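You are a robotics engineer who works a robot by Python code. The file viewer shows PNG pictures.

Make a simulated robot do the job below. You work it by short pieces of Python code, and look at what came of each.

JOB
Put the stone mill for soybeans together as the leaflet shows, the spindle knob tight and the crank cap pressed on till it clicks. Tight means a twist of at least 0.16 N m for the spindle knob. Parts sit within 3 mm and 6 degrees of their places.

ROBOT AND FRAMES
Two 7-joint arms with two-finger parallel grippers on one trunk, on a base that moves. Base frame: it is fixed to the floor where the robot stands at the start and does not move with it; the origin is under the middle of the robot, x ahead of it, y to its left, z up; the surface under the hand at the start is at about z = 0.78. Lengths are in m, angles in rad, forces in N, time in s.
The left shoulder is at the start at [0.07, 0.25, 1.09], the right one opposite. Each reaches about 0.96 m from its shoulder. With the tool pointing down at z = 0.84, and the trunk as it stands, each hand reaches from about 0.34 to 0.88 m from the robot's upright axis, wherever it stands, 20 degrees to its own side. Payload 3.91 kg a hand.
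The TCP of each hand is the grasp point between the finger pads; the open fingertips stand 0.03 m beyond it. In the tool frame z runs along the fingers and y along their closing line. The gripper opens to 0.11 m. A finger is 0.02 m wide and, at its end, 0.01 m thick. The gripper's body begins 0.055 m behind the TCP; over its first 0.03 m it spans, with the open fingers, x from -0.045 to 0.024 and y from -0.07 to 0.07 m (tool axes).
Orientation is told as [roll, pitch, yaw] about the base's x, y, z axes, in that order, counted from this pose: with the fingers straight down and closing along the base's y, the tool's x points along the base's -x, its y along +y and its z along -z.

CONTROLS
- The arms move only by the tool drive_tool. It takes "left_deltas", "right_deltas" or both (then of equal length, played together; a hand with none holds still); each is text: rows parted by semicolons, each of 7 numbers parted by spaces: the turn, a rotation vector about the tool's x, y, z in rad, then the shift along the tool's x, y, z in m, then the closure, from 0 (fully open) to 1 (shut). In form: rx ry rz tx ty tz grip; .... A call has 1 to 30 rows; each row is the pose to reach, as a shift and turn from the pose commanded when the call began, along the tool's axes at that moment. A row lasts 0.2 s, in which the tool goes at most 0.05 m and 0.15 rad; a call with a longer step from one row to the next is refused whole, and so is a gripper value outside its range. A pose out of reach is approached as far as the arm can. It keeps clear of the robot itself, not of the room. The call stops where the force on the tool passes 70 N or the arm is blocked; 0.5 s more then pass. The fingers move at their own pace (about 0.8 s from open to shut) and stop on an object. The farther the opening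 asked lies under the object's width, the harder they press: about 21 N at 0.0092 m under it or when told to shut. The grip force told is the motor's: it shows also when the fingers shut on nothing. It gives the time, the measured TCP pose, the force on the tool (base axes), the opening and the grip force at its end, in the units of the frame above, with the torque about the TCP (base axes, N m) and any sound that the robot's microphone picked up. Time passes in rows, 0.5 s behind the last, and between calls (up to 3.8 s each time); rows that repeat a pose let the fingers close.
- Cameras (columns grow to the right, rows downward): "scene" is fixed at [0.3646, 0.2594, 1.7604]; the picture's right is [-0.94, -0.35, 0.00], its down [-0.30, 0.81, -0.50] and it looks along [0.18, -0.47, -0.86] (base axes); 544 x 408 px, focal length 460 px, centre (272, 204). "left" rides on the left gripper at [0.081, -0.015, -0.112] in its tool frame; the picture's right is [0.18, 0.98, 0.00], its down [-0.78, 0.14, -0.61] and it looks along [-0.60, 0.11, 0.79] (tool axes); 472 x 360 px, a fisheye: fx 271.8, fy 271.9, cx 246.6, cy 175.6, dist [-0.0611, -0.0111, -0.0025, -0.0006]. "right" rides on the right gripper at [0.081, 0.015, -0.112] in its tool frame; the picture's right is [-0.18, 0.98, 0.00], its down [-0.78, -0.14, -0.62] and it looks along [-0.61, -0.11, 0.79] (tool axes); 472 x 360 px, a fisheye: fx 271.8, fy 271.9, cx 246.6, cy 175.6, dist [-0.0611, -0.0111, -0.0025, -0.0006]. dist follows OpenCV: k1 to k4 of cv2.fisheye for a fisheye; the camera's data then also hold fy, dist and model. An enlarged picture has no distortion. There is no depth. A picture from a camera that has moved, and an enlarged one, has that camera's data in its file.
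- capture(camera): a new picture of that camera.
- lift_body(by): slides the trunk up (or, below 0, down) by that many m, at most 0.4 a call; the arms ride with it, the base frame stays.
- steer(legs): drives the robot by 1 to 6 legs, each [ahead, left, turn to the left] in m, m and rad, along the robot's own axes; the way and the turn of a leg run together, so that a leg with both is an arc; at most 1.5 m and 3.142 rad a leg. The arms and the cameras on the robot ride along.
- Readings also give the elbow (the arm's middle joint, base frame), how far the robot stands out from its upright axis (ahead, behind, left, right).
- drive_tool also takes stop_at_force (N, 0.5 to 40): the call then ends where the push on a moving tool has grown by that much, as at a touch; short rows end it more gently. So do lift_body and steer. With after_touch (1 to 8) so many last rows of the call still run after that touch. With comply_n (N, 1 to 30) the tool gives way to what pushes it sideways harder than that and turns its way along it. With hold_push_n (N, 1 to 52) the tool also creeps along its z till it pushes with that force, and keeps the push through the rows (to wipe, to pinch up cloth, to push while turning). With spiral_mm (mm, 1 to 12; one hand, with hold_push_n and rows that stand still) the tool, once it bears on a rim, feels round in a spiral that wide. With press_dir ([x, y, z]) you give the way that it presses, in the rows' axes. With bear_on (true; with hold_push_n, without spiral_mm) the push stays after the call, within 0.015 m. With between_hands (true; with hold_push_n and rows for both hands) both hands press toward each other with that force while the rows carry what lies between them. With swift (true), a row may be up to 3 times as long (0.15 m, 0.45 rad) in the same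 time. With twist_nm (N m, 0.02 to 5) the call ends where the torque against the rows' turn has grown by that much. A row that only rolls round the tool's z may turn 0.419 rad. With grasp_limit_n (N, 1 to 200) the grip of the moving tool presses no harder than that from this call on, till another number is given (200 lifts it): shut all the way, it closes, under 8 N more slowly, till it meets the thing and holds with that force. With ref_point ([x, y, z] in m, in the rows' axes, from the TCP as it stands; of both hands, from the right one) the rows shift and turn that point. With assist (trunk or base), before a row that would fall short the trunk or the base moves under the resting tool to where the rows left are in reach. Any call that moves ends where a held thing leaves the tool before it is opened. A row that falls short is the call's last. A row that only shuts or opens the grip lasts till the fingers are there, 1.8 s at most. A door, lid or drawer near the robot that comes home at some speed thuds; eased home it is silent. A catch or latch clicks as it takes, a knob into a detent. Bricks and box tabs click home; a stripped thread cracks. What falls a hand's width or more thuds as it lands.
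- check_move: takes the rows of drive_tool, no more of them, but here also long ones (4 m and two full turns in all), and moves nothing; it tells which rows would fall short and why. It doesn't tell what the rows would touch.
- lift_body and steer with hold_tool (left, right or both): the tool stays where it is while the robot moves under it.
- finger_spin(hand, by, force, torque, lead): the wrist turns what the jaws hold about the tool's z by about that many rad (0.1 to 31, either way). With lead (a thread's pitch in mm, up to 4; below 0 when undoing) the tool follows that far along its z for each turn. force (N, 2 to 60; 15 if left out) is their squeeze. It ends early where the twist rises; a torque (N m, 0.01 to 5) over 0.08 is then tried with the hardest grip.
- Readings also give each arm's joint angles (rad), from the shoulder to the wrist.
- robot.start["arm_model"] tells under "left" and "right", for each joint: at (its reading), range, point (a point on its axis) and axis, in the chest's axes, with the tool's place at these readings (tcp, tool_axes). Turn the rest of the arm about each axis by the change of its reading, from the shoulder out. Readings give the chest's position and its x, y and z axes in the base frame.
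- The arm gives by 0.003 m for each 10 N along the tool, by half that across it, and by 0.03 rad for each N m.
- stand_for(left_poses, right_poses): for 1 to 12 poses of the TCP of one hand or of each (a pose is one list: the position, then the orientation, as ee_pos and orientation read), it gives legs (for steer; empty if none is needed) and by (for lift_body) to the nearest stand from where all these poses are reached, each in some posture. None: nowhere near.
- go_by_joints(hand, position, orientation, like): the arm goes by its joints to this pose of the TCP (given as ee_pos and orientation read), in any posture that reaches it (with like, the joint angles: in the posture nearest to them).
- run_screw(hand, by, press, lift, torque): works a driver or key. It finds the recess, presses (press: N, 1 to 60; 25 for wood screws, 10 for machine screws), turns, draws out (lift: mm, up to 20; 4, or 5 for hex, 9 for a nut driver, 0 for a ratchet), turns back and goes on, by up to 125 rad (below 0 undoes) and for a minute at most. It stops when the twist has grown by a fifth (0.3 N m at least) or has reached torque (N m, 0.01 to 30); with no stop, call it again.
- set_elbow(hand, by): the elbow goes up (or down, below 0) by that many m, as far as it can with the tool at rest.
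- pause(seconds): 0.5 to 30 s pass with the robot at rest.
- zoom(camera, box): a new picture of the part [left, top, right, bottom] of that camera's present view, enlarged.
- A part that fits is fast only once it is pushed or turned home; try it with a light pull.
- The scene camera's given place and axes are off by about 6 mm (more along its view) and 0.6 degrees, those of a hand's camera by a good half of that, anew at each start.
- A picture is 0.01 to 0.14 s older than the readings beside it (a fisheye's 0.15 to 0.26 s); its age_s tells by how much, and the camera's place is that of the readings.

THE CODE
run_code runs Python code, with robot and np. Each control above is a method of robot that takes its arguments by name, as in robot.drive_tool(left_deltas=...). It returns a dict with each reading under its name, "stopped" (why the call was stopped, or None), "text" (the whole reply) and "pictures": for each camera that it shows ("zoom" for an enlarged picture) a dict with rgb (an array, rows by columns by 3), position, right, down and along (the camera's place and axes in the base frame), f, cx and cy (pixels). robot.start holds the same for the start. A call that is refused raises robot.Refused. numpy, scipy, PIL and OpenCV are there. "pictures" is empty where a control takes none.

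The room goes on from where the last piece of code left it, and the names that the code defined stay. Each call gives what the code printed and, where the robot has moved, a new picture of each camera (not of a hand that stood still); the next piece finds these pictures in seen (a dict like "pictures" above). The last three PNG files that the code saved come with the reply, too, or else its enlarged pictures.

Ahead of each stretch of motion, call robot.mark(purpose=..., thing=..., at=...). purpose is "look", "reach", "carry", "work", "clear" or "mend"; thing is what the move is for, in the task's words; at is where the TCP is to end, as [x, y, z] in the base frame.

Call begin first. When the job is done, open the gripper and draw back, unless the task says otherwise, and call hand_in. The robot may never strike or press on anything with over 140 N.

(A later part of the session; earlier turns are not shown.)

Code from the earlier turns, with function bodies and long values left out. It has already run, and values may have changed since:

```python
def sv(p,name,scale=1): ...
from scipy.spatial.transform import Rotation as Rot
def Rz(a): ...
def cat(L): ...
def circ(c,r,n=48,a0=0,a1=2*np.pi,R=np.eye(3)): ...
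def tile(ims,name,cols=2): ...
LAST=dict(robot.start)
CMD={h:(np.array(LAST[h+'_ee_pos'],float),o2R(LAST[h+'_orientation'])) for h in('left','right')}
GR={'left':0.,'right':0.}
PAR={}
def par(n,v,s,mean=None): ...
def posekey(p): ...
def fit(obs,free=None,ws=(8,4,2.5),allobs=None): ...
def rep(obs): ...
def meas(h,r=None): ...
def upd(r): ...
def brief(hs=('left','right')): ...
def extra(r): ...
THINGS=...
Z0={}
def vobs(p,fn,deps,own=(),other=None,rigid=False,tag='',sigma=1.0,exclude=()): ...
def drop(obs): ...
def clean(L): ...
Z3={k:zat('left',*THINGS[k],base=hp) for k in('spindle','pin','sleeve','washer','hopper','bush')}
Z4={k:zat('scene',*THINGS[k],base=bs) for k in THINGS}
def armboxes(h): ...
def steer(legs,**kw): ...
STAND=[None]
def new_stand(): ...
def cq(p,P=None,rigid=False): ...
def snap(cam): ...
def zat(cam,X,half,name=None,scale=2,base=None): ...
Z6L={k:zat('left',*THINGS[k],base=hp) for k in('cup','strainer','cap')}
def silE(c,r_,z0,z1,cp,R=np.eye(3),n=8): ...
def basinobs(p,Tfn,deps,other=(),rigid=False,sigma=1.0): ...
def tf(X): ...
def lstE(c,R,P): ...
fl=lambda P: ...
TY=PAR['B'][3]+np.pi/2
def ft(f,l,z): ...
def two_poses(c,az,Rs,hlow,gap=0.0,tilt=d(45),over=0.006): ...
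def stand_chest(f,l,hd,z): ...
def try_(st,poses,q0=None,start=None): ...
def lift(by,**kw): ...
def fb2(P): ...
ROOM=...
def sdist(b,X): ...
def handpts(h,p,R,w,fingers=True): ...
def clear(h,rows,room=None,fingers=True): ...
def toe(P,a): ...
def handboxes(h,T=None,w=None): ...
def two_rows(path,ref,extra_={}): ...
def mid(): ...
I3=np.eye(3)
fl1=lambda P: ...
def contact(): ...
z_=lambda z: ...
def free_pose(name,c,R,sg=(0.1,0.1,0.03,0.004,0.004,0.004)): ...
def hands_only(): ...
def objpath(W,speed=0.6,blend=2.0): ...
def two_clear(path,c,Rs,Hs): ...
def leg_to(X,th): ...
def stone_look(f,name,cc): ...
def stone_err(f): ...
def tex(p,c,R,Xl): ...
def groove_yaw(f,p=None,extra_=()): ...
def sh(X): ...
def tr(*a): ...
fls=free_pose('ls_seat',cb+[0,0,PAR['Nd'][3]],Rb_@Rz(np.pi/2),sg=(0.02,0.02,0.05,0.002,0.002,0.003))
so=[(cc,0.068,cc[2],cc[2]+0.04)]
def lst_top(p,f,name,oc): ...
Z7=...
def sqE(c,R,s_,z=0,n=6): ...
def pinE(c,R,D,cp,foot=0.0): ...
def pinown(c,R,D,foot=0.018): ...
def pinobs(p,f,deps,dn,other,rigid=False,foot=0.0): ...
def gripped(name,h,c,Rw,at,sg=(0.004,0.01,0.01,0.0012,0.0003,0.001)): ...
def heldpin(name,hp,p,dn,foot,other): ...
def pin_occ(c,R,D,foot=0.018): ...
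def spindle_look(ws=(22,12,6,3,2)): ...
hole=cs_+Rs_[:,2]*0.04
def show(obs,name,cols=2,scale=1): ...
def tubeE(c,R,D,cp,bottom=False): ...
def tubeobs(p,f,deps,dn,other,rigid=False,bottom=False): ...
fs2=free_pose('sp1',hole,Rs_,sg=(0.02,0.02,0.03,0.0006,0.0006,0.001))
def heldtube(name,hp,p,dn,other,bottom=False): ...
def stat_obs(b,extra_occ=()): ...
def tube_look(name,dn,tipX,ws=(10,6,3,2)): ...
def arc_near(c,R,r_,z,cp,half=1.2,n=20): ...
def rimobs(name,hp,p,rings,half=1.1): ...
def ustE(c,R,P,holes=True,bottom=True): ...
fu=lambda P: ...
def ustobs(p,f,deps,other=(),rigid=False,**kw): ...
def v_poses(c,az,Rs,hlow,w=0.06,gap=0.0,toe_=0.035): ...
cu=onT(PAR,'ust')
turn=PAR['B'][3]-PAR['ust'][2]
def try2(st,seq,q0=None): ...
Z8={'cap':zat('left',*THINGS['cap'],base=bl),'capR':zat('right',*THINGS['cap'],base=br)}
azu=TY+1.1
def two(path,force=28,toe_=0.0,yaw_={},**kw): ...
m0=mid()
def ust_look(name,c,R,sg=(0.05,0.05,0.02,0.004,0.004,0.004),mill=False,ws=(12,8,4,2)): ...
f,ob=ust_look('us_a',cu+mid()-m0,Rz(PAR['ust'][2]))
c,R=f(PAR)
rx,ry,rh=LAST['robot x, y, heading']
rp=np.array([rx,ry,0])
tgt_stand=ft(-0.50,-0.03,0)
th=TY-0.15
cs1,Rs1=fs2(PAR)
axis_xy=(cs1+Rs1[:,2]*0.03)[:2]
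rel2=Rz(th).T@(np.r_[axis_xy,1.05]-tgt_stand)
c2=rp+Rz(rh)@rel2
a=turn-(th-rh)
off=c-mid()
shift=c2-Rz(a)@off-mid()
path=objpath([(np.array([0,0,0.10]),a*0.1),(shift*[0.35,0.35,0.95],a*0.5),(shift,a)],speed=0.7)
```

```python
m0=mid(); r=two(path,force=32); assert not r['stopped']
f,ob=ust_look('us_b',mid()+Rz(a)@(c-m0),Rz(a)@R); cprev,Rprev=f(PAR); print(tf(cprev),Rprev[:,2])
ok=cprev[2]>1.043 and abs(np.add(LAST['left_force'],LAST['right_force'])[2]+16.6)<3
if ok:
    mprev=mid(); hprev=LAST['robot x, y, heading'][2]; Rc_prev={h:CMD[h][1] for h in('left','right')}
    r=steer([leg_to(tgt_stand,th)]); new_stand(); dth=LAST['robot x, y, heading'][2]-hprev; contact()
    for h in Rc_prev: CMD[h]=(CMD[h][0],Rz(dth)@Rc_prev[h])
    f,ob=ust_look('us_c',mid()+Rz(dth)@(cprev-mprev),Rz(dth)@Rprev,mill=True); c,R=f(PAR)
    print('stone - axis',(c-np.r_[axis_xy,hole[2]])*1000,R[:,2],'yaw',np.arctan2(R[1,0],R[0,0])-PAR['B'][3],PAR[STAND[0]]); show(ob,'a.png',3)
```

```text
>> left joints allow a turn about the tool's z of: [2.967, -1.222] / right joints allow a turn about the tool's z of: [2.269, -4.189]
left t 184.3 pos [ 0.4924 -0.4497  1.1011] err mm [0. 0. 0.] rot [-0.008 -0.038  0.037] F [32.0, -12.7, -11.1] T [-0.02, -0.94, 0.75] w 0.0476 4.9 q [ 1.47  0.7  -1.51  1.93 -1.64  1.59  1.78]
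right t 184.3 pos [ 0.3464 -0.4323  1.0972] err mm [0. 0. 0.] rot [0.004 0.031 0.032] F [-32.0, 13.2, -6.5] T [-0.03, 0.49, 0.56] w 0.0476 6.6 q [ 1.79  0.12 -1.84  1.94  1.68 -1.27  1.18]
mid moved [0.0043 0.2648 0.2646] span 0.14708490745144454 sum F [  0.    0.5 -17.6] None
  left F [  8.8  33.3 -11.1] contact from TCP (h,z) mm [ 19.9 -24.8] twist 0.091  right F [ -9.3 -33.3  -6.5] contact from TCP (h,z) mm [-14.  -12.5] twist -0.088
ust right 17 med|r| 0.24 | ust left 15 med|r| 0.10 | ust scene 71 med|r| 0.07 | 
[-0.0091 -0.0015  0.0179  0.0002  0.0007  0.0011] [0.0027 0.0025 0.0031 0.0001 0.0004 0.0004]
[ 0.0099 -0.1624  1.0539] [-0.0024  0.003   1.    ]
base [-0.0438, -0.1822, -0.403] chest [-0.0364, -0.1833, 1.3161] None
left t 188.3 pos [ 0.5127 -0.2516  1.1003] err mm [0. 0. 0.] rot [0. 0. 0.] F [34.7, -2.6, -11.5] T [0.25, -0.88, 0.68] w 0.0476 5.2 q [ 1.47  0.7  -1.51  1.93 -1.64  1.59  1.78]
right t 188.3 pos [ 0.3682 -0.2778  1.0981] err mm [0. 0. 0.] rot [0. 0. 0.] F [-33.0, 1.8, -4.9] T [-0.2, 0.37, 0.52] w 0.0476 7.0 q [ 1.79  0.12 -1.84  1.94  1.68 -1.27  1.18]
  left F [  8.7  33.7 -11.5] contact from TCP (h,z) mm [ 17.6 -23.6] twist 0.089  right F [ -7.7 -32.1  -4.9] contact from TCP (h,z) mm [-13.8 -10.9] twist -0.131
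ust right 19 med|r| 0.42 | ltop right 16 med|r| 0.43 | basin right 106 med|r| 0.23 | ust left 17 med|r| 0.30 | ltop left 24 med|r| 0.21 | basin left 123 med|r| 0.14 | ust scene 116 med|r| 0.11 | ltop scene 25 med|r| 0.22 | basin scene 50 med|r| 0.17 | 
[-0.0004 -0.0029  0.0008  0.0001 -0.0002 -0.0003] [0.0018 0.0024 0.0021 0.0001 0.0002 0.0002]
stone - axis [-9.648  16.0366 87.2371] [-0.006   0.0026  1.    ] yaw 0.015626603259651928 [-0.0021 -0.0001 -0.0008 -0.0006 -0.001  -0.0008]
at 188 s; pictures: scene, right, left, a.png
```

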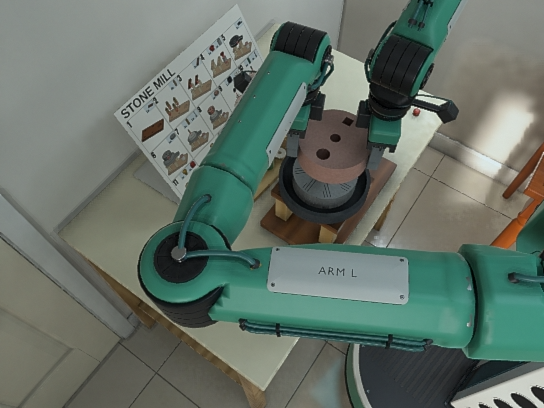

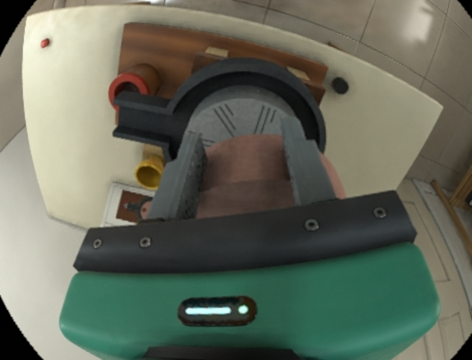

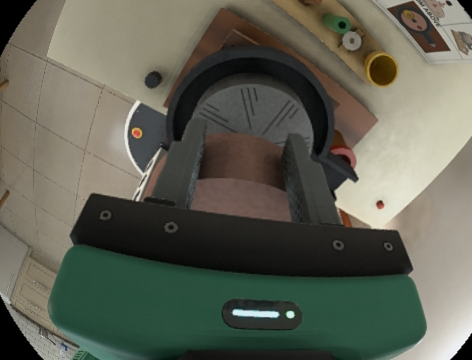

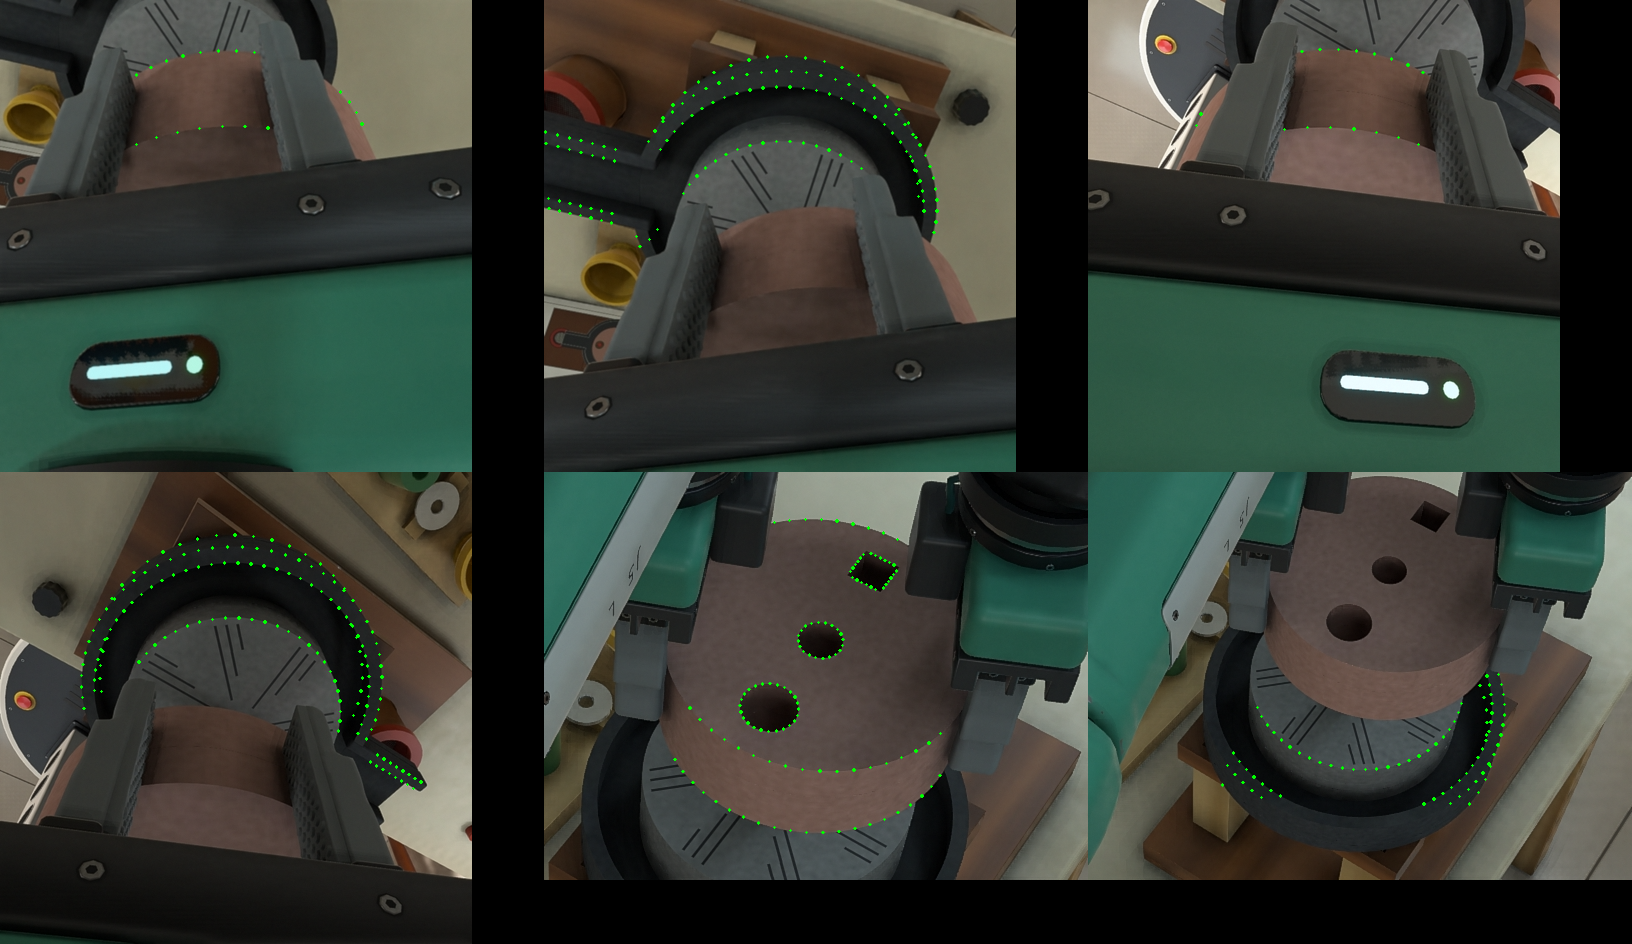

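```python
dRc=Rz(-0.0156)@Rot.from_rotvec(np.cross(R[:,2],[0,0,1.])).as_matrix(); m=mid(); cprev,Rprev=c,R; ax0=np.r_[axis_xy,hole[2]]
def sh(X): return np.array(X)+dRc@(m-cprev)-m
path=objpath([(sh(ax0+[0,0,0.078]),dRc),(sh(ax0+[0,0,0.054]),dRc)],speed=0.25,blend=0.15); path+=[path[-1]]
r=two(path,force=32)
f,ob=ust_look('us_d',mid()+dRc@(cprev-m),dRc@Rprev,mill=True,ws=(8,4,2)); c,R=f(PAR)
print('stone - axis',(c-ax0)*1000,R[:,2],'yaw',np.arctan2(R[1,0],R[0,0])-PAR['B'][3])
```

```text
>> left joints allow a turn about the tool's z of: [2.967, -1.222] / right joints allow a turn about the tool's z of: [2.269, -4.014]
left t 189.9 pos [ 0.5223 -0.269   1.0671] err mm [0. 0. 0.] rot [ 0.002 -0.04   0.038] F [33.8, -3.2, -11.6] T [0.12, -0.9, 0.68] w 0.0477 4.8 q [ 1.43  0.66 -1.54  1.86 -1.69  1.55  1.74]
right t 189.9 pos [ 0.3787 -0.292   1.0645] err mm [0. 0. 0.] rot [-0.008  0.024  0.034] F [-33.0, 3.7, -5.6] T [-0.04, 0.45, 0.66] w 0.0476 6.1 q [ 1.74  0.13 -1.89  1.92  1.62 -1.24  1.16]
mid moved [ 0.0101 -0.0158 -0.0334] span 0.14545349772349925 sum F [  0.8   0.5 -17.2] None
  left F [  8.5  32.9 -11.6] contact from TCP (h,z) mm [ 18.1 -24.1] twist -0.024  right F [ -8.9 -32.   -5.6] contact from TCP (h,z) mm [-17.9 -12.3] twist 0.032
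ust right 19 med|r| 0.24 | ltop right 21 med|r| 0.26 | basin right 107 med|r| 0.20 | ust left 17 med|r| 0.32 | ltop left 20 med|r| 0.12 | basin left 116 med|r| 0.11 | ust scene 115 med|r| 0.11 | ltop scene 28 med|r| 0.38 | basin scene 34 med|r| 0.16 | 
[ 0.0008 -0.0039  0.0036  0.0009  0.0011  0.0008] [0.0018 0.0023 0.0022 0.0001 0.0002 0.0002]
stone - axis [ 1.024   1.4349 54.6834] [-0.0039 -0.0009  1.    ] yaw 0.0036126253350385884
at 190 s; pictures: scene, right, left, 649_zoom.png, 650_zoom.png, 651_zoom.png
```

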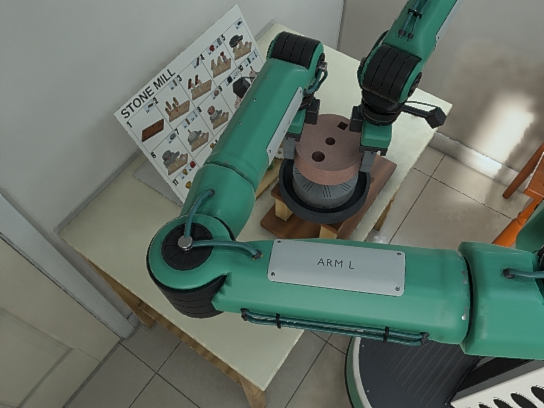

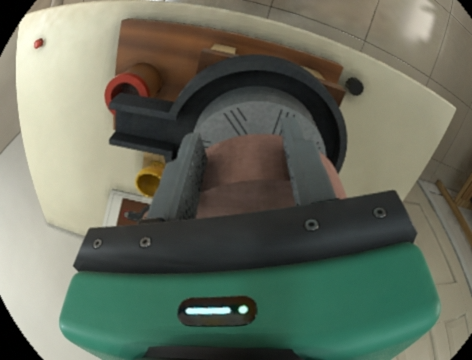

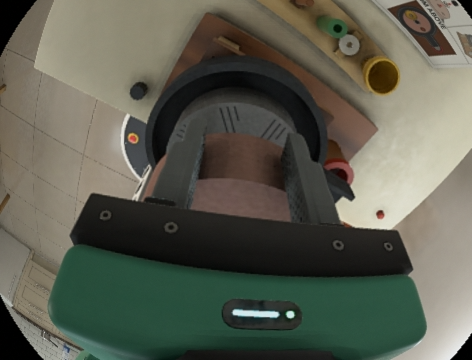

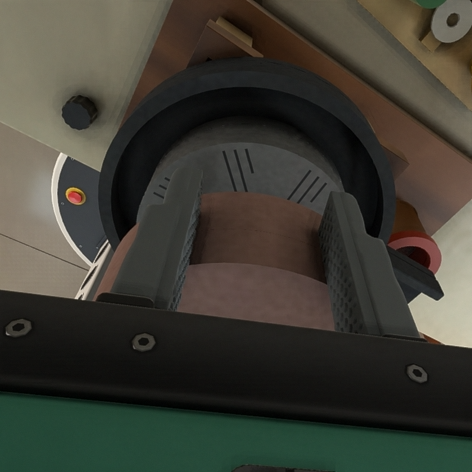

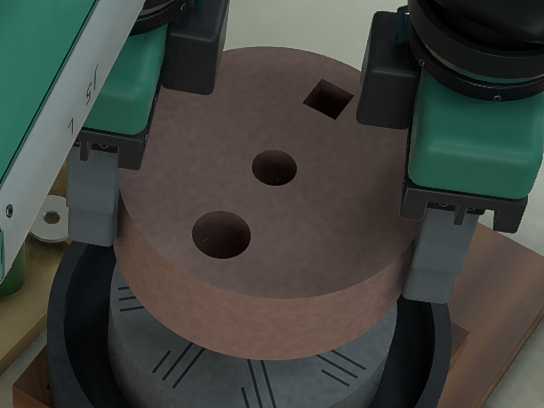

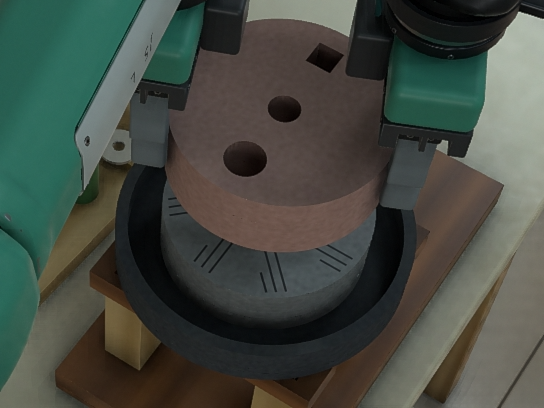

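```python
e=(ax0-c)*[1,1,0]; h0=(c-ax0)[2]
r=two([(e+[0,0,-z],I3) for z in(0.001,0.003,0.006,0.009,0.012,0.014)],force=32)
Fs=np.add(LAST['left_force'],LAST['right_force'])
if Fs[2]<-13:
    D=h0-0.014+0.0045
    r=two([z_(-z) for z in(0.004,0.011,0.019,0.026,0.032,D-0.008,D-0.005,D-0.002,D,D)],force=32)
    f,ob=ust_look('us_e',ax0,R,mill=True,ws=(8,4,2)); c,R=f(PAR)
    print('stone - axis',(c-ax0)*1000,R[:,2],'yaw',np.arctan2(R[1,0],R[0,0])-PAR['B'][3])
sv(zat('scene',ax0+[0,0,0.04],0.09),'a.png')
```

```text
>> left joints allow a turn about the tool's z of: [2.967, -1.222] / right joints allow a turn about the tool's z of: [1.92, -4.014]
left t 191.5 pos [ 0.5212 -0.271   1.0523] err mm [0. 0. 0.] rot [ 0.004 -0.039  0.036] F [32.7, -4.1, -11.6] T [0.21, -0.9, 0.64] w 0.0477 4.7 q [ 1.41  0.65 -1.55  1.85 -1.71  1.54  1.74]
right t 191.5 pos [ 0.3769 -0.2934  1.0507] err mm [0. 0. 0.] rot [-0.006  0.027  0.034] F [-34.6, 3.5, -6.0] T [-0.19, 0.34, 0.62] w 0.0476 6.7 q [ 1.72  0.13 -1.91  1.91  1.6  -1.23  1.16]
mid moved [-0.0015 -0.0017 -0.0143] span 0.14603701585556997 sum F [ -1.9  -0.6 -17.6] None
  left F [  9.1  31.7 -11.6] contact from TCP (h,z) mm [ 17.3 -25.4] twist 0.069  right F [ -8.8 -33.7  -6. ] contact from TCP (h,z) mm [-15.8  -9.1] twist -0.136
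>> left joints allow a turn about the tool's z of: [2.967, -1.222] / right joints allow a turn about the tool's z of: [1.745, -4.189]
left t 193.7 pos [ 0.5221 -0.2705  1.0115] err mm [0. 0. 0.] rot [ 0.002 -0.042  0.034] F [34.7, -1.4, -2.6] T [0.22, -0.82, 0.62] w 0.0476 5.1 q [ 1.35  0.64 -1.57  1.82 -1.78  1.48  1.72]
right t 193.7 pos [ 0.3781 -0.2939  1.011 ] err mm [0. 0. 0.] rot [-0.004  0.029  0.029] F [-33.0, 2.2, 6.5] T [-0.17, 0.5, 0.51] w 0.0476 6.4 q [ 1.65  0.12 -1.95  1.88  1.52 -1.19  1.17]
mid moved [ 0.001   0.     -0.0402] span 0.1458897186233492 sum F [1.7 0.8 3.9] None
  left F [ 6.9 34.  -2.6] contact from TCP (h,z) mm [ 16.2 -24.1] twist 0.086  right F [ -7.5 -32.2   6.5] contact from TCP (h,z) mm [-13.5 -18.2] twist -0.088
ust right 18 med|r| 0.14 | basin right 112 med|r| 0.14 | ust left 19 med|r| 0.11 | basin left 99 med|r| 0.14 | ust scene 114 med|r| 0.10 | basin scene 46 med|r| 0.22 | 
[ 0.0009  0.0056 -0.0049 -0.0004  0.0001  0.0002] [0.0018 0.0025 0.0021 0.0001 0.0001 0.0002]
stone - axis [-0.4216  0.0828  0.1629] [ 0.0017 -0.0017  1.    ] yaw -0.0012669850771958036
at 194 s; pictures: scene, right, left, a.png
```

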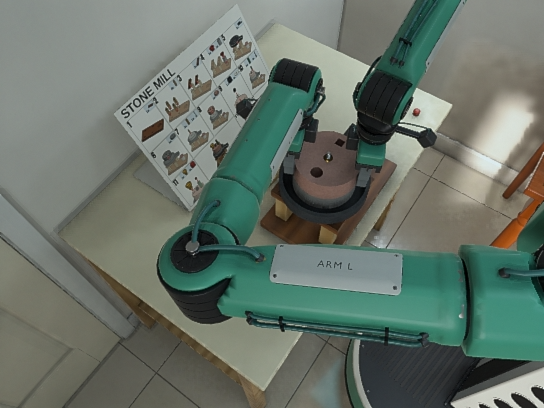

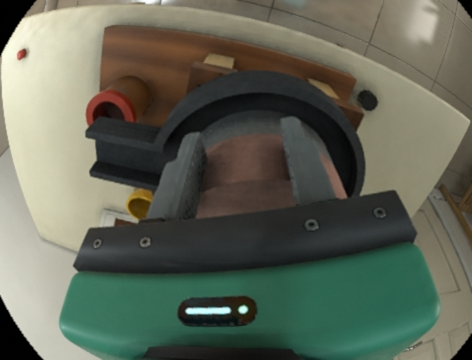

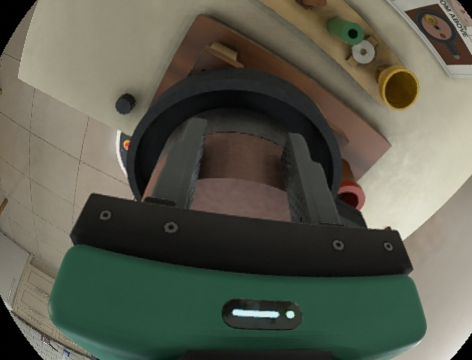

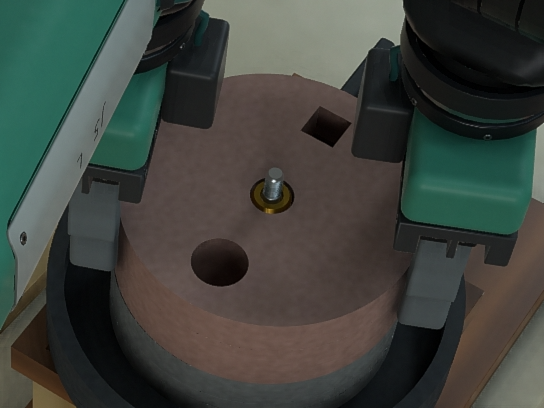

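```python
import inspect
bs=snap('scene'); bl=snap('left'); br=snap('right')
tile([bs,bl,br],'a.png',3)
tile([Z7[k] for k in ['pin','sleeve','washer','hopper']],'b.png',2)
print({k:(v['rgb'].shape,np.round(v['position'],3)) for k,v in Z7.items()})
print(Z0.keys()); print(Z3.keys(),Z4.keys(),Z6L.keys() if isinstance(Z6L,dict) else 0,Z8.keys())
zs=[zat('scene',THINGS[k][0],THINGS[k][1],base=bs) for k in ['knob','pin','sleeve','washer','hopper','cap']]
tile(zs,'c.png',3)
```

```text
{'pin': ((472, 472, 3), array([ 0.721, -0.272,  1.021])), 'sleeve': ((472, 472, 3), array([ 0.721, -0.272,  1.021])), 'washer': ((472, 472, 3), array([ 0.721, -0.272,  1.021])), 'hopper': ((472, 472, 3), array([ 0.721, -0.272,  1.021]))}
dict_keys([('rail1', 'left'), ('rail1', 'right'), ('rail1', 'scene'), ('rail2', 'left'), ('rail2', 'scene'), ('knob', 'right'), ('knob', 'scene'), ('bush', 'left'), ('bush', 'right'), ('bush', 'scene'), ('spindle', 'left'), ('spindle', 'right'), ('spindle', 'scene'), ('pin', 'left'), ('pin', 'right'), ('pin', 'scene'), ('sleeve', 'left'), ('sleeve', 'right'), ('sleeve', 'scene'), ('washer', 'left'), ('washer', 'right'), ('washer', 'scene'), ('hopper', 'left'), ('hopper', 'right'), ('hopper', 'scene'), ('cup', 'right'), ('cup', 'scene'), ('strainer', 'left'), ('strainer', 'right'), ('strainer', 'scene'), ('ustone', 'right'), ('ustone', 'scene'), ('basin', 'right'), ('basin', 'scene'), ('cap', 'scene'), ('lstone', 'left'), ('lstone', 'right'), ('lstone', 'scene')])
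dict_keys(['spindle', 'pin', 'sleeve', 'washer', 'hopper', 'bush']) dict_keys(['rail1', 'rail2', 'knob', 'bush', 'spindle', 'pin', 'sleeve', 'washer', 'hopper', 'cup', 'strainer', 'ustone', 'basin', 'cap', 'lstone', 'board', 'rail1L']) dict_keys(['cup', 'strainer', 'cap']) dict_keys(['cap', 'capR'])
at 194 s; pictures: a.png, b.png, c.png
```

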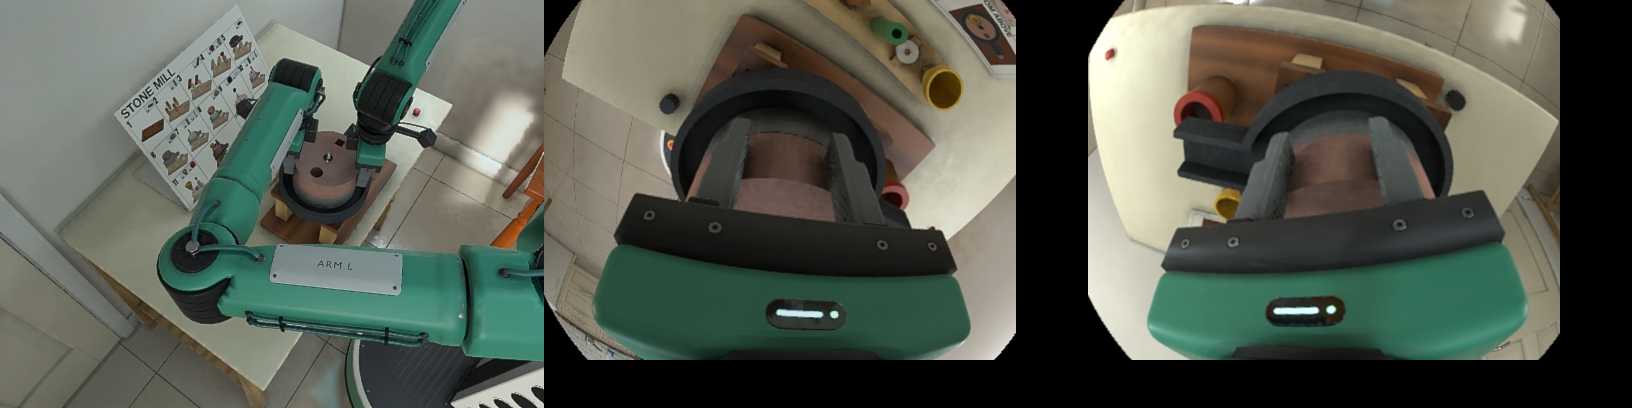

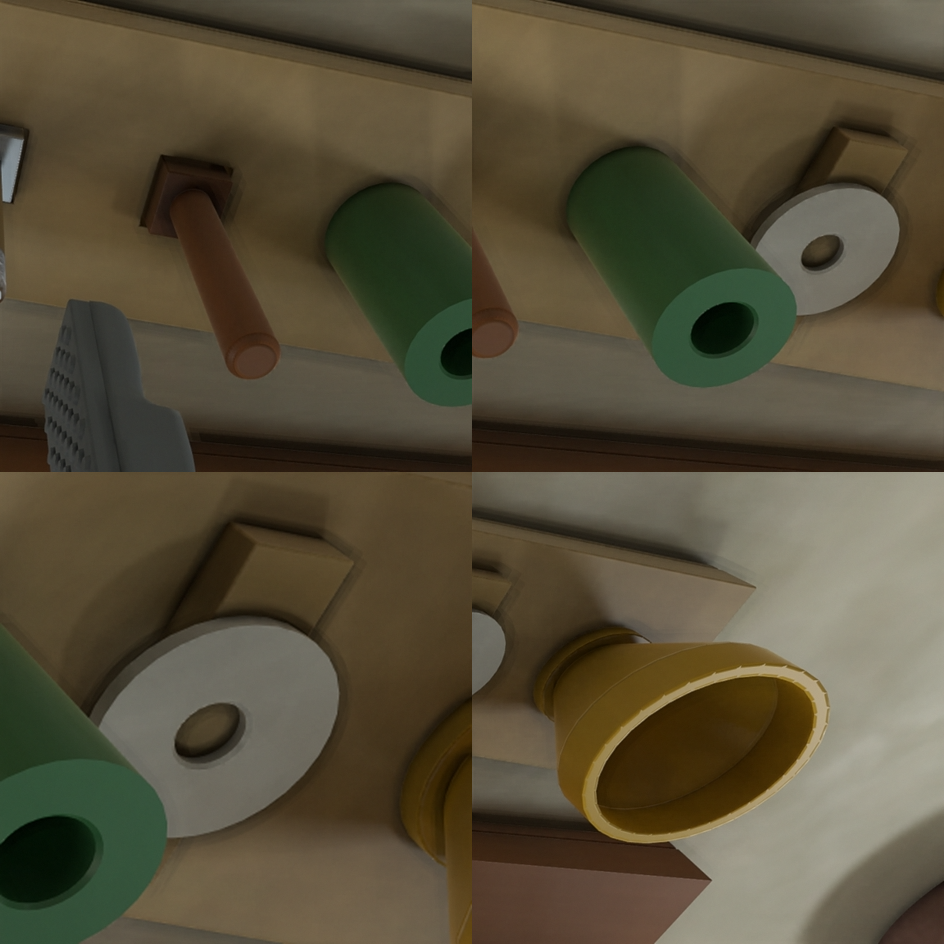

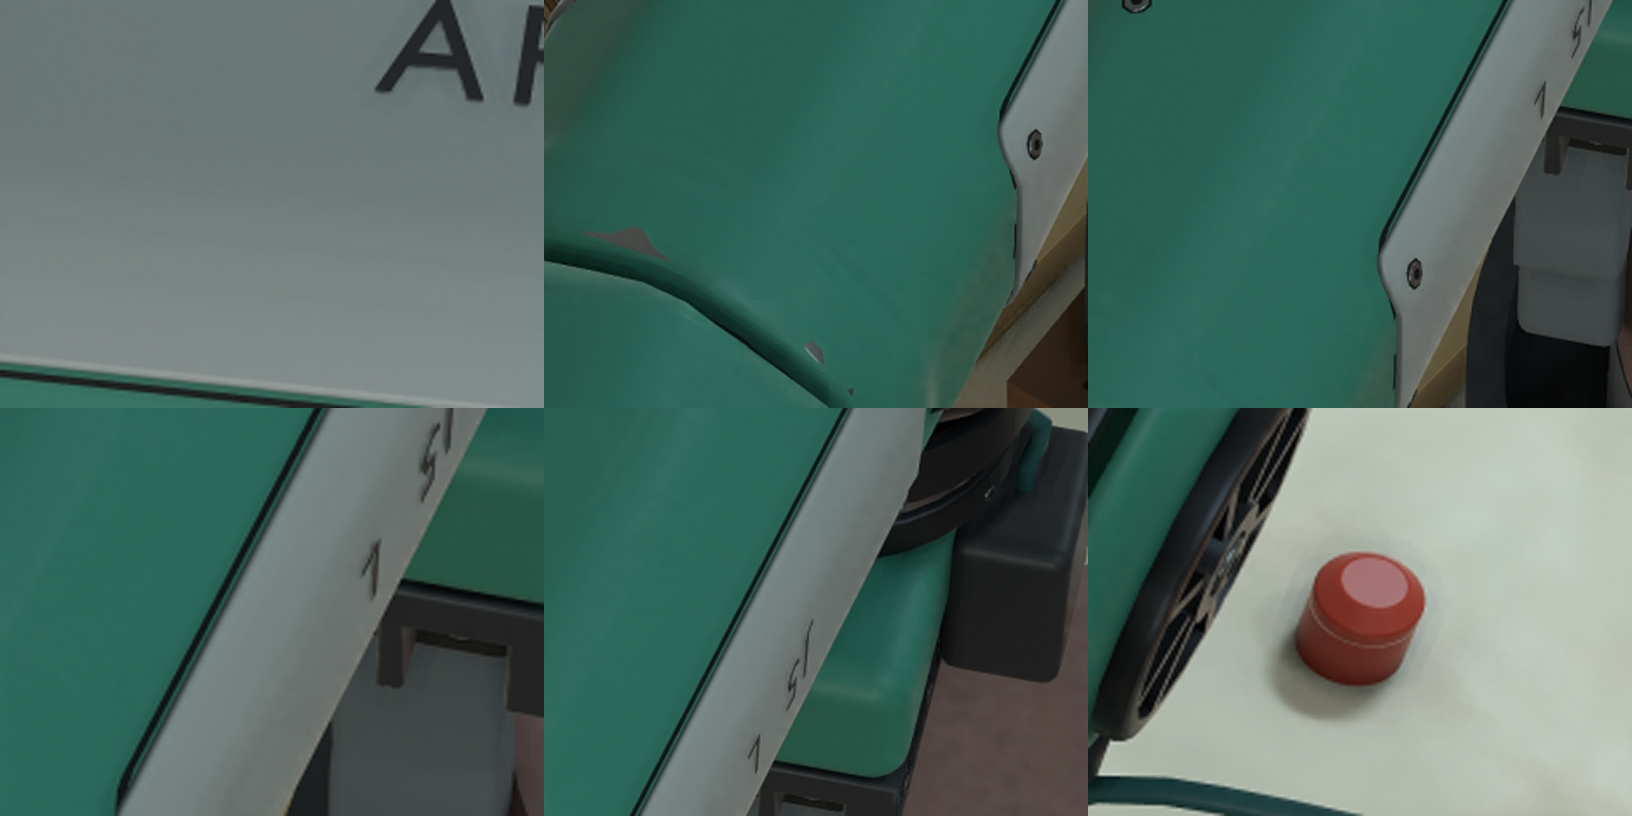

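```python
Z9={}
Z9['sleeve']=zat('left',[0.6087,-0.356,0.83],0.04,base=bl)
Z9['washer']=zat('left',[0.594,-0.399,0.807],0.035,base=bl)
Z9['hopper']=zat('left',[0.577,-0.449,0.83],0.045,base=bl)
Z9['knobL']=zat('left',[0.418,-0.12,0.79],0.03,base=bl)
Z9['knobR']=zat('right',[0.418,-0.12,0.79],0.03,base=br)
Z9['capR']=zat('right',[0.293,-0.677,0.786],0.025,base=br)
Z9['capL']=zat('left',[0.293,-0.677,0.786],0.025,base=bl) if False else None
Z9['hopR']=zat('right',[0.577,-0.449,0.83],0.045,base=br)
Z9['capS']=zs[5]
tile([Z9[k] for k in ['sleeve','washer','hopper','knobL','knobR','capR','hopR']],'a.png',4)
tile([Z4[k] for k in ['knob','pin','sleeve','washer','hopper','cap']],'b.png',3)
tile([Z3[k] for k in ['pin','sleeve','washer','hopper']]+[Z0[k] for k in [('washer','left'),('washer','right'),('hopper','left'),('hopper','right')]],'c.png',4)
```

```text
at 194 s; pictures: a.png, b.png, c.png
```

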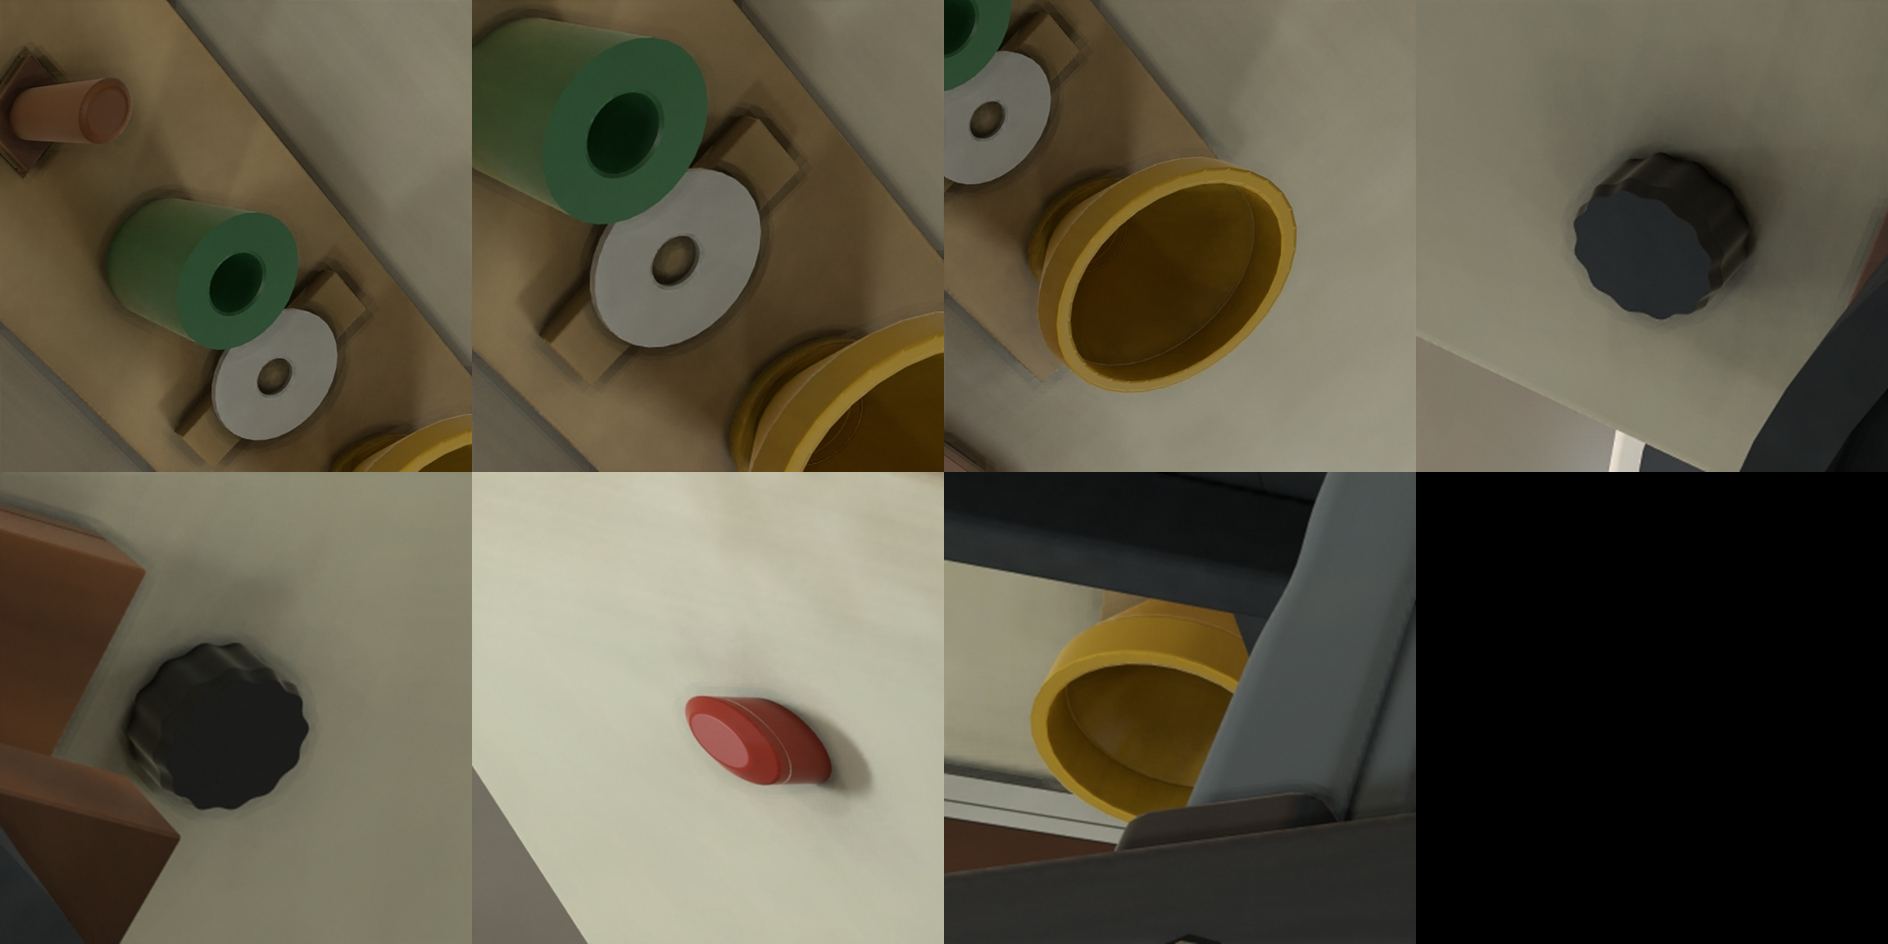

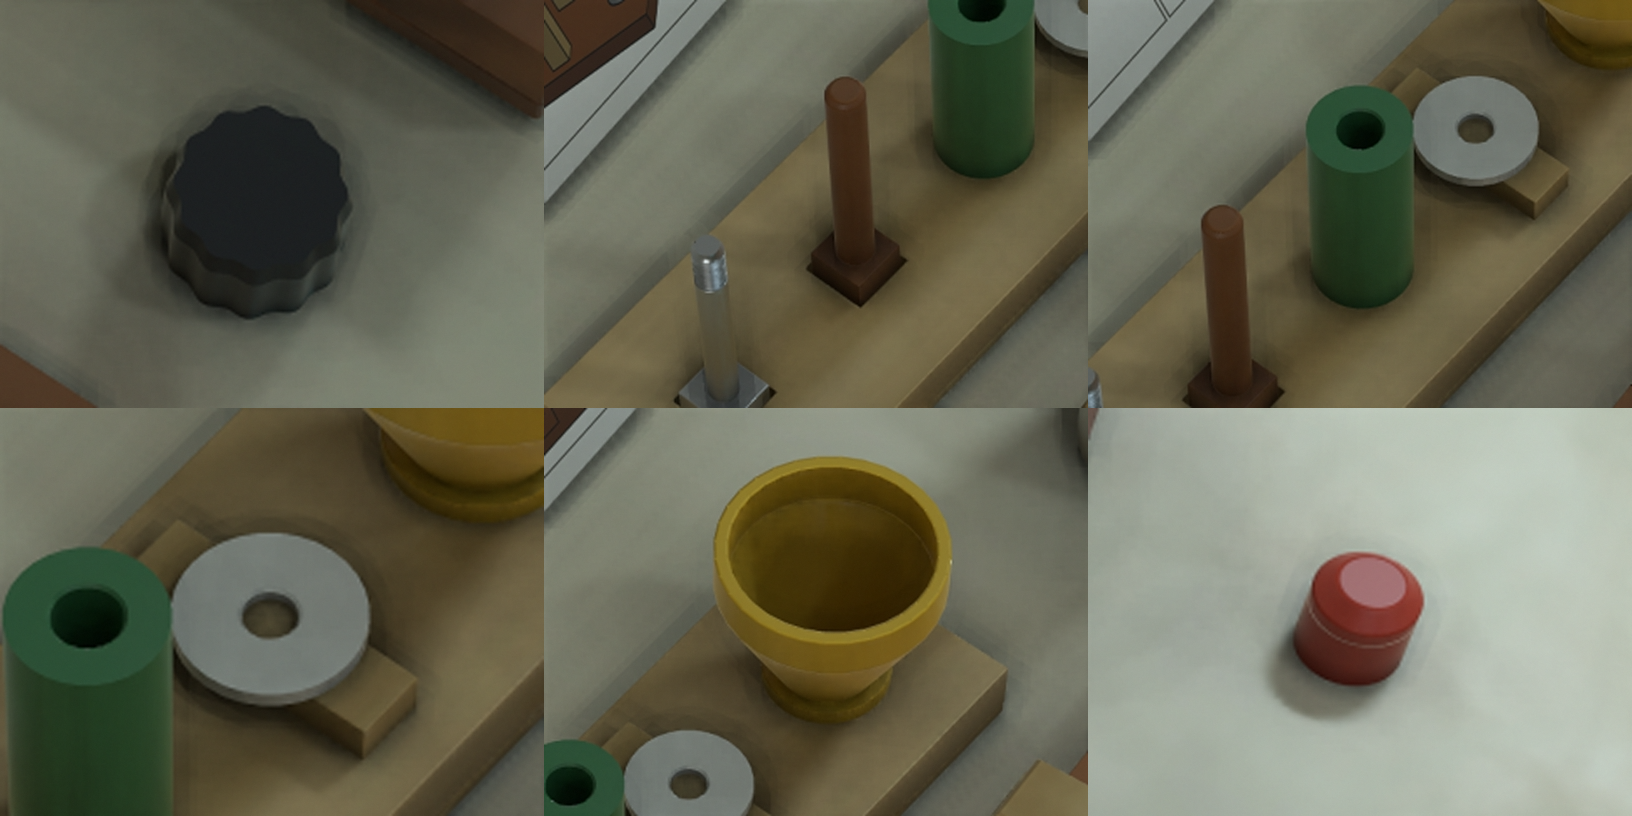

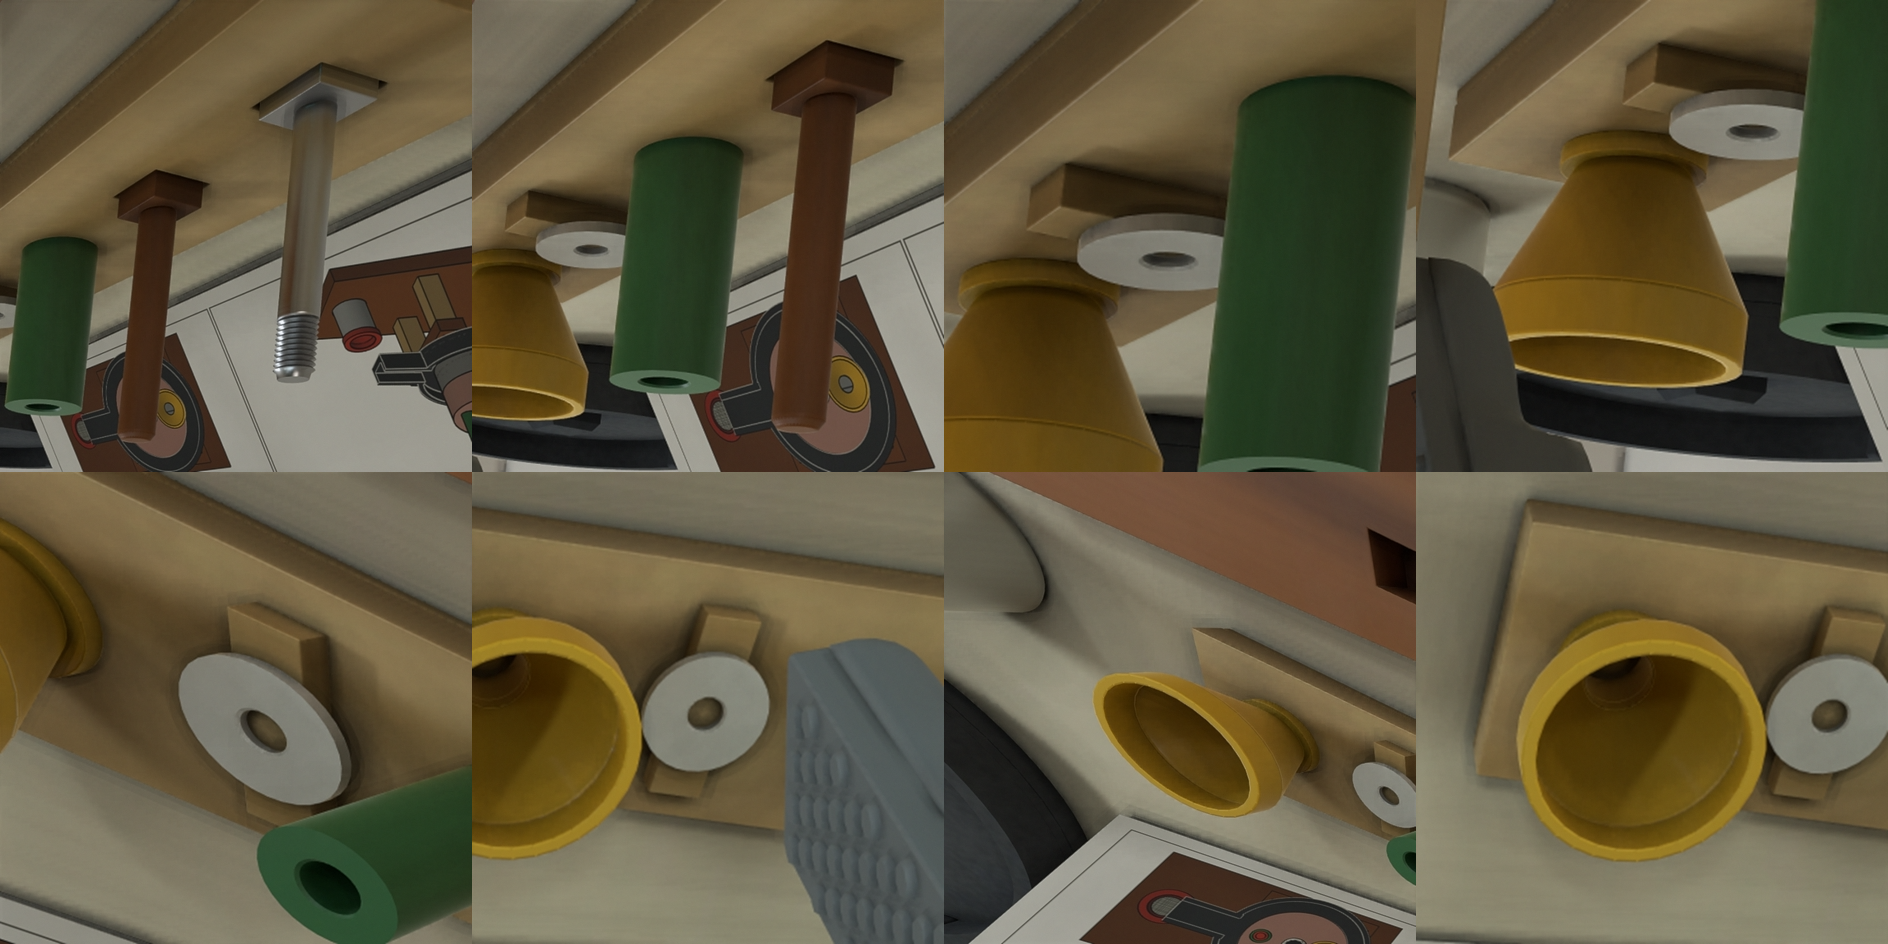

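```python
print('washer',tr((Z9['washer'],675-472,260),(Z4['washer'],270,615-408),(Z7['washer'],209,733-472),(Z0[('washer','right')],706-472,713-472),(Z0[('washer','left')],264,730-472),(Z3['washer'],1167-944,260)))
print('sleeve',tr((Z9['sleeve'],236,283),(Z4['sleeve'],1360-1088,130),(Z7['sleeve'],722-472,329),(Z3['sleeve'],665-472,381)))
print('pin',tr((Z9['sleeve'],105,111),(Z4['pin'],845-544,91),(Z7['pin'],251,356)))
print('hopper',tr((Z9['hopper'],1177-944,280),(Z4['hopper'],832-544,549-408),(Z7['hopper'],706-472,755-472),(Z0[('hopper','right')],1641-1416,750-472)))
print('knob',tr((Z9['knobL'],1646-1416,257),(Z9['knobR'],234,742-472),(Z4['knob'],258,187)))
print('cap',tr((Z9['capR'],720-472,741-472),(Z4['cap'],1372-1088,583-408)))
print(PAR['SPd'],PAR['BUd'],PAR['Ud'])
```

```text
washer (array([ 0.5945, -0.3984,  0.8075]), [1.2, 0.5, 1.1, 0.5, 0.6, 0.7])
sleeve (array([ 0.6091, -0.3553,  0.855 ]), [0.5, 0.7, 0.6, 0.2])
pin (array([ 0.6253, -0.3081,  0.8722]), [0.5, 1.1, 0.7])
hopper (array([ 0.5777, -0.4517,  0.8431]), [1.8, 1.0, 0.5, 1.3])
knob (array([ 0.4195, -0.1192,  0.7967]), [0.3, 0.5, 0.7])
cap (array([ 0.2932, -0.6755,  0.7948]), [0.5, 0.5])
[0.016  0.0039 0.0629 0.0039] [0.0086 0.0051 0.0485 0.0068] [0.068  0.0479 0.0097 0.0429 0.0124 0.046  0.0167]
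at 194 s; pictures: none, as the robot has not moved
```

```python
I3=np.eye(3); RY=-0.33
par('W0',[0.5945,-0.3984,0.8075],0.002); par('Wd',[0.015,0.0045,0.0025],[0.002,0.001,0.001])
par('SL0',[0.6091,-0.3553,0.797],[0.002,0.002,0.0003]); par('SLd',[0.0125,0.0055,0.058,0.0],[0.002,0.001,0.002,0.001])
par('H0',[0.5777,-0.4517,0.797],[0.003,0.003,0.0003]); par('Hd',[0.027,0.024,0.046,0.036,0.016,0.004],[0.002,0.002,0.003,0.003,0.002,0.002])
def washE(c,R,D,cp):  # c = centre of the top face
    return cat([circ(c,D[0],48,R=R),circ(c,D[1],20,R=R),arc_near(c,R,D[0],-D[2],cp,1.2,20)])
def hopE(c,R,D,cp):   # c = underside of the collar
    return cat([circ(c+R[:,2]*D[2],D[1],48,R=R),circ(c+R[:,2]*D[2],D[0],48,R=R),silE(c,D[0],D[3],D[2],cp,R,n=6),arc_near(c,R,D[0],D[3],cp,1.2,20),silE(c,D[4],0,D[5],cp,R,n=4),arc_near(c,R,D[4],0,cp,1.3,16)])
def hop_occ(c,D): return [(c,D[0]-0.0006,c[2]+D[3]+0.0004,c[2]+D[2]-0.0004),(c,0.022,c[2]+0.025,c[2]+D[3]),(c,0.017,c[2]+0.014,c[2]+0.025),(c,0.012,c[2]+0.001,c[2]+0.014)]
def sl_occ(c,D): return [(c,D[0],c[2],c[2]+D[2])]
def washobs(p,f,deps,other=(),rigid=False):
    cp=cq(p,rigid=rigid)['position']; return vobs(p,lambda P:washE(*f(P),P['Wd'],cp),deps+['Wd'],other=list(other),rigid=rigid,tag='wash')
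def hopobs(p,f,deps,other=(),rigid=False):
    cp=cq(p,rigid=rigid)['position']; c,R=f(PAR); return vobs(p,lambda P:hopE(*f(P),P['Hd'],cp),deps+['Hd'],own=hop_occ(c,PAR['Hd']),other=list(other),rigid=rigid,tag='hop')
def slvE(c,R,D,cp): return cat([silE(c,D[0],0.003,D[2]-0.003,cp,R,n=12),circ(c+R[:,2]*D[2],D[1],20,R=R),circ(c+R[:,2]*D[2],D[0],36,R=R),arc_near(c,R,D[0],0,cp,1.2,14)])
def slvobs(p,f,deps,other=(),rigid=False):
    cp=cq(p,rigid=rigid)['position']; c,R=f(PAR); D=PAR['SLd']
    return vobs(p,lambda P:slvE(*f(P),P['SLd'],cp),deps+['SLd'],own=[(c,D[0]-0.0005,c[2]+0.0003,c[2]+D[2]-0.0005)],other=list(other),rigid=rigid,tag='slv')
fW=lambda P:(P['W0'],I3); fSL=lambda P:(P['SL0'],I3); fH=lambda P:(P['H0'],I3)
oS=sl_occ(PAR['SL0'],PAR['SLd']); oH=hop_occ(PAR['H0'],PAR['Hd'])
ob=[washobs(p,fW,['W0'],oS+oH) for p in [Z9['washer'],Z4['washer'],Z7['washer'],Z0[('washer','right')],Z0[('washer','left')],Z3['washer']]]
ob+=[slvobs(p,fSL,['SL0']) for p in [Z9['sleeve'],Z4['sleeve'],Z7['sleeve'],Z3['sleeve']]]
ob+=[hopobs(p,fH,['H0'],oS) for p in [Z9['hopper'],Z4['hopper'],Z7['hopper'],Z3['hopper'],Z0[('hopper','right')],Z0[('hopper','left')]]]
ob=clean(ob)
pk=[k for k in {posekey(o.p) for o in ob} if k]
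sv_={k:PAR[k].copy() for k in pk}
sd=fit(ob,free=['W0','Wd','SL0','SLd','H0','Hd']+pk,ws=(12,8,5,3,2)); rep(ob); drop(ob)
for k in ['W0','Wd','SL0','SLd','H0','Hd']: print(k,PAR[k],sd[k])
for k in pk: print(k,PAR[k]-sv_[k])
show(ob,'a.png',4)
```

```text
wash left 71 med|r| 0.20 | wash scene 84 med|r| 0.27 | wash left 65 med|r| 0.37 | wash right 87 med|r| 0.25 | wash left 85 med|r| 0.22 | wash left 63 med|r| 0.23 | slv left 93 med|r| 0.31 | slv scene 92 med|r| 0.41 | slv left 94 med|r| 0.37 | slv left 94 med|r| 0.20 | hop left 122 med|r| 0.23 | hop scene 138 med|r| 0.16 | hop left 140 med|r| 0.24 | hop left 109 med|r| 0.17 | hop right 119 med|r| 0.19 | hop left 144 med|r| 0.16 | 
W0 [ 0.5944 -0.3989  0.8082] [0.     0.0001 0.0002]
Wd [0.016  0.0045 0.0029] [0. 0. 0.]
SL0 [ 0.6088 -0.3562  0.7972] [0.0001 0.0001 0.0002]
SLd [0.0129 0.0057 0.058  0.    ] [0.     0.     0.0001 0.001 ]
H0 [ 0.5766 -0.451   0.797 ] [0.     0.0001 0.0002]
Hd [0.0254 0.0254 0.0486 0.0326 0.0164 0.004 ] [0.     0.     0.0001 0.0001 0.     0.002 ]
pose_right_0.3734_-0.4938_1.2266_0.6046_-0.1079 [-0.0007  0.0005  0.0004 -0.0003 -0.0003 -0.0003]
pose_left_0.6001_-0.2438_1.1223_-0.5910_-0.1868 [-0.0003 -0.0017  0.0028  0.0007  0.0003  0.0006]
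pose_left_0.7213_-0.2722_1.0208_-0.6043_0.0900 [-0.0002  0.0018 -0.0011 -0.0001  0.0006 -0.0018]
pose_left_0.5444_-0.0809_0.9223_-0.1344_-0.9884 [-0.0011  0.0008  0.     -0.0003 -0.0006  0.0002]
pose_left_0.4694_-0.0799_1.1582_0.6063_0.1094 [ 0.0001 -0.0011  0.0001  0.0001 -0.0003  0.0008]
at 194 s; pictures: none, as the robot has not moved
```

View a.png

```text
The path a.png is not an absolute path, it should start with `/`. Maybe you meant /a.png?
```

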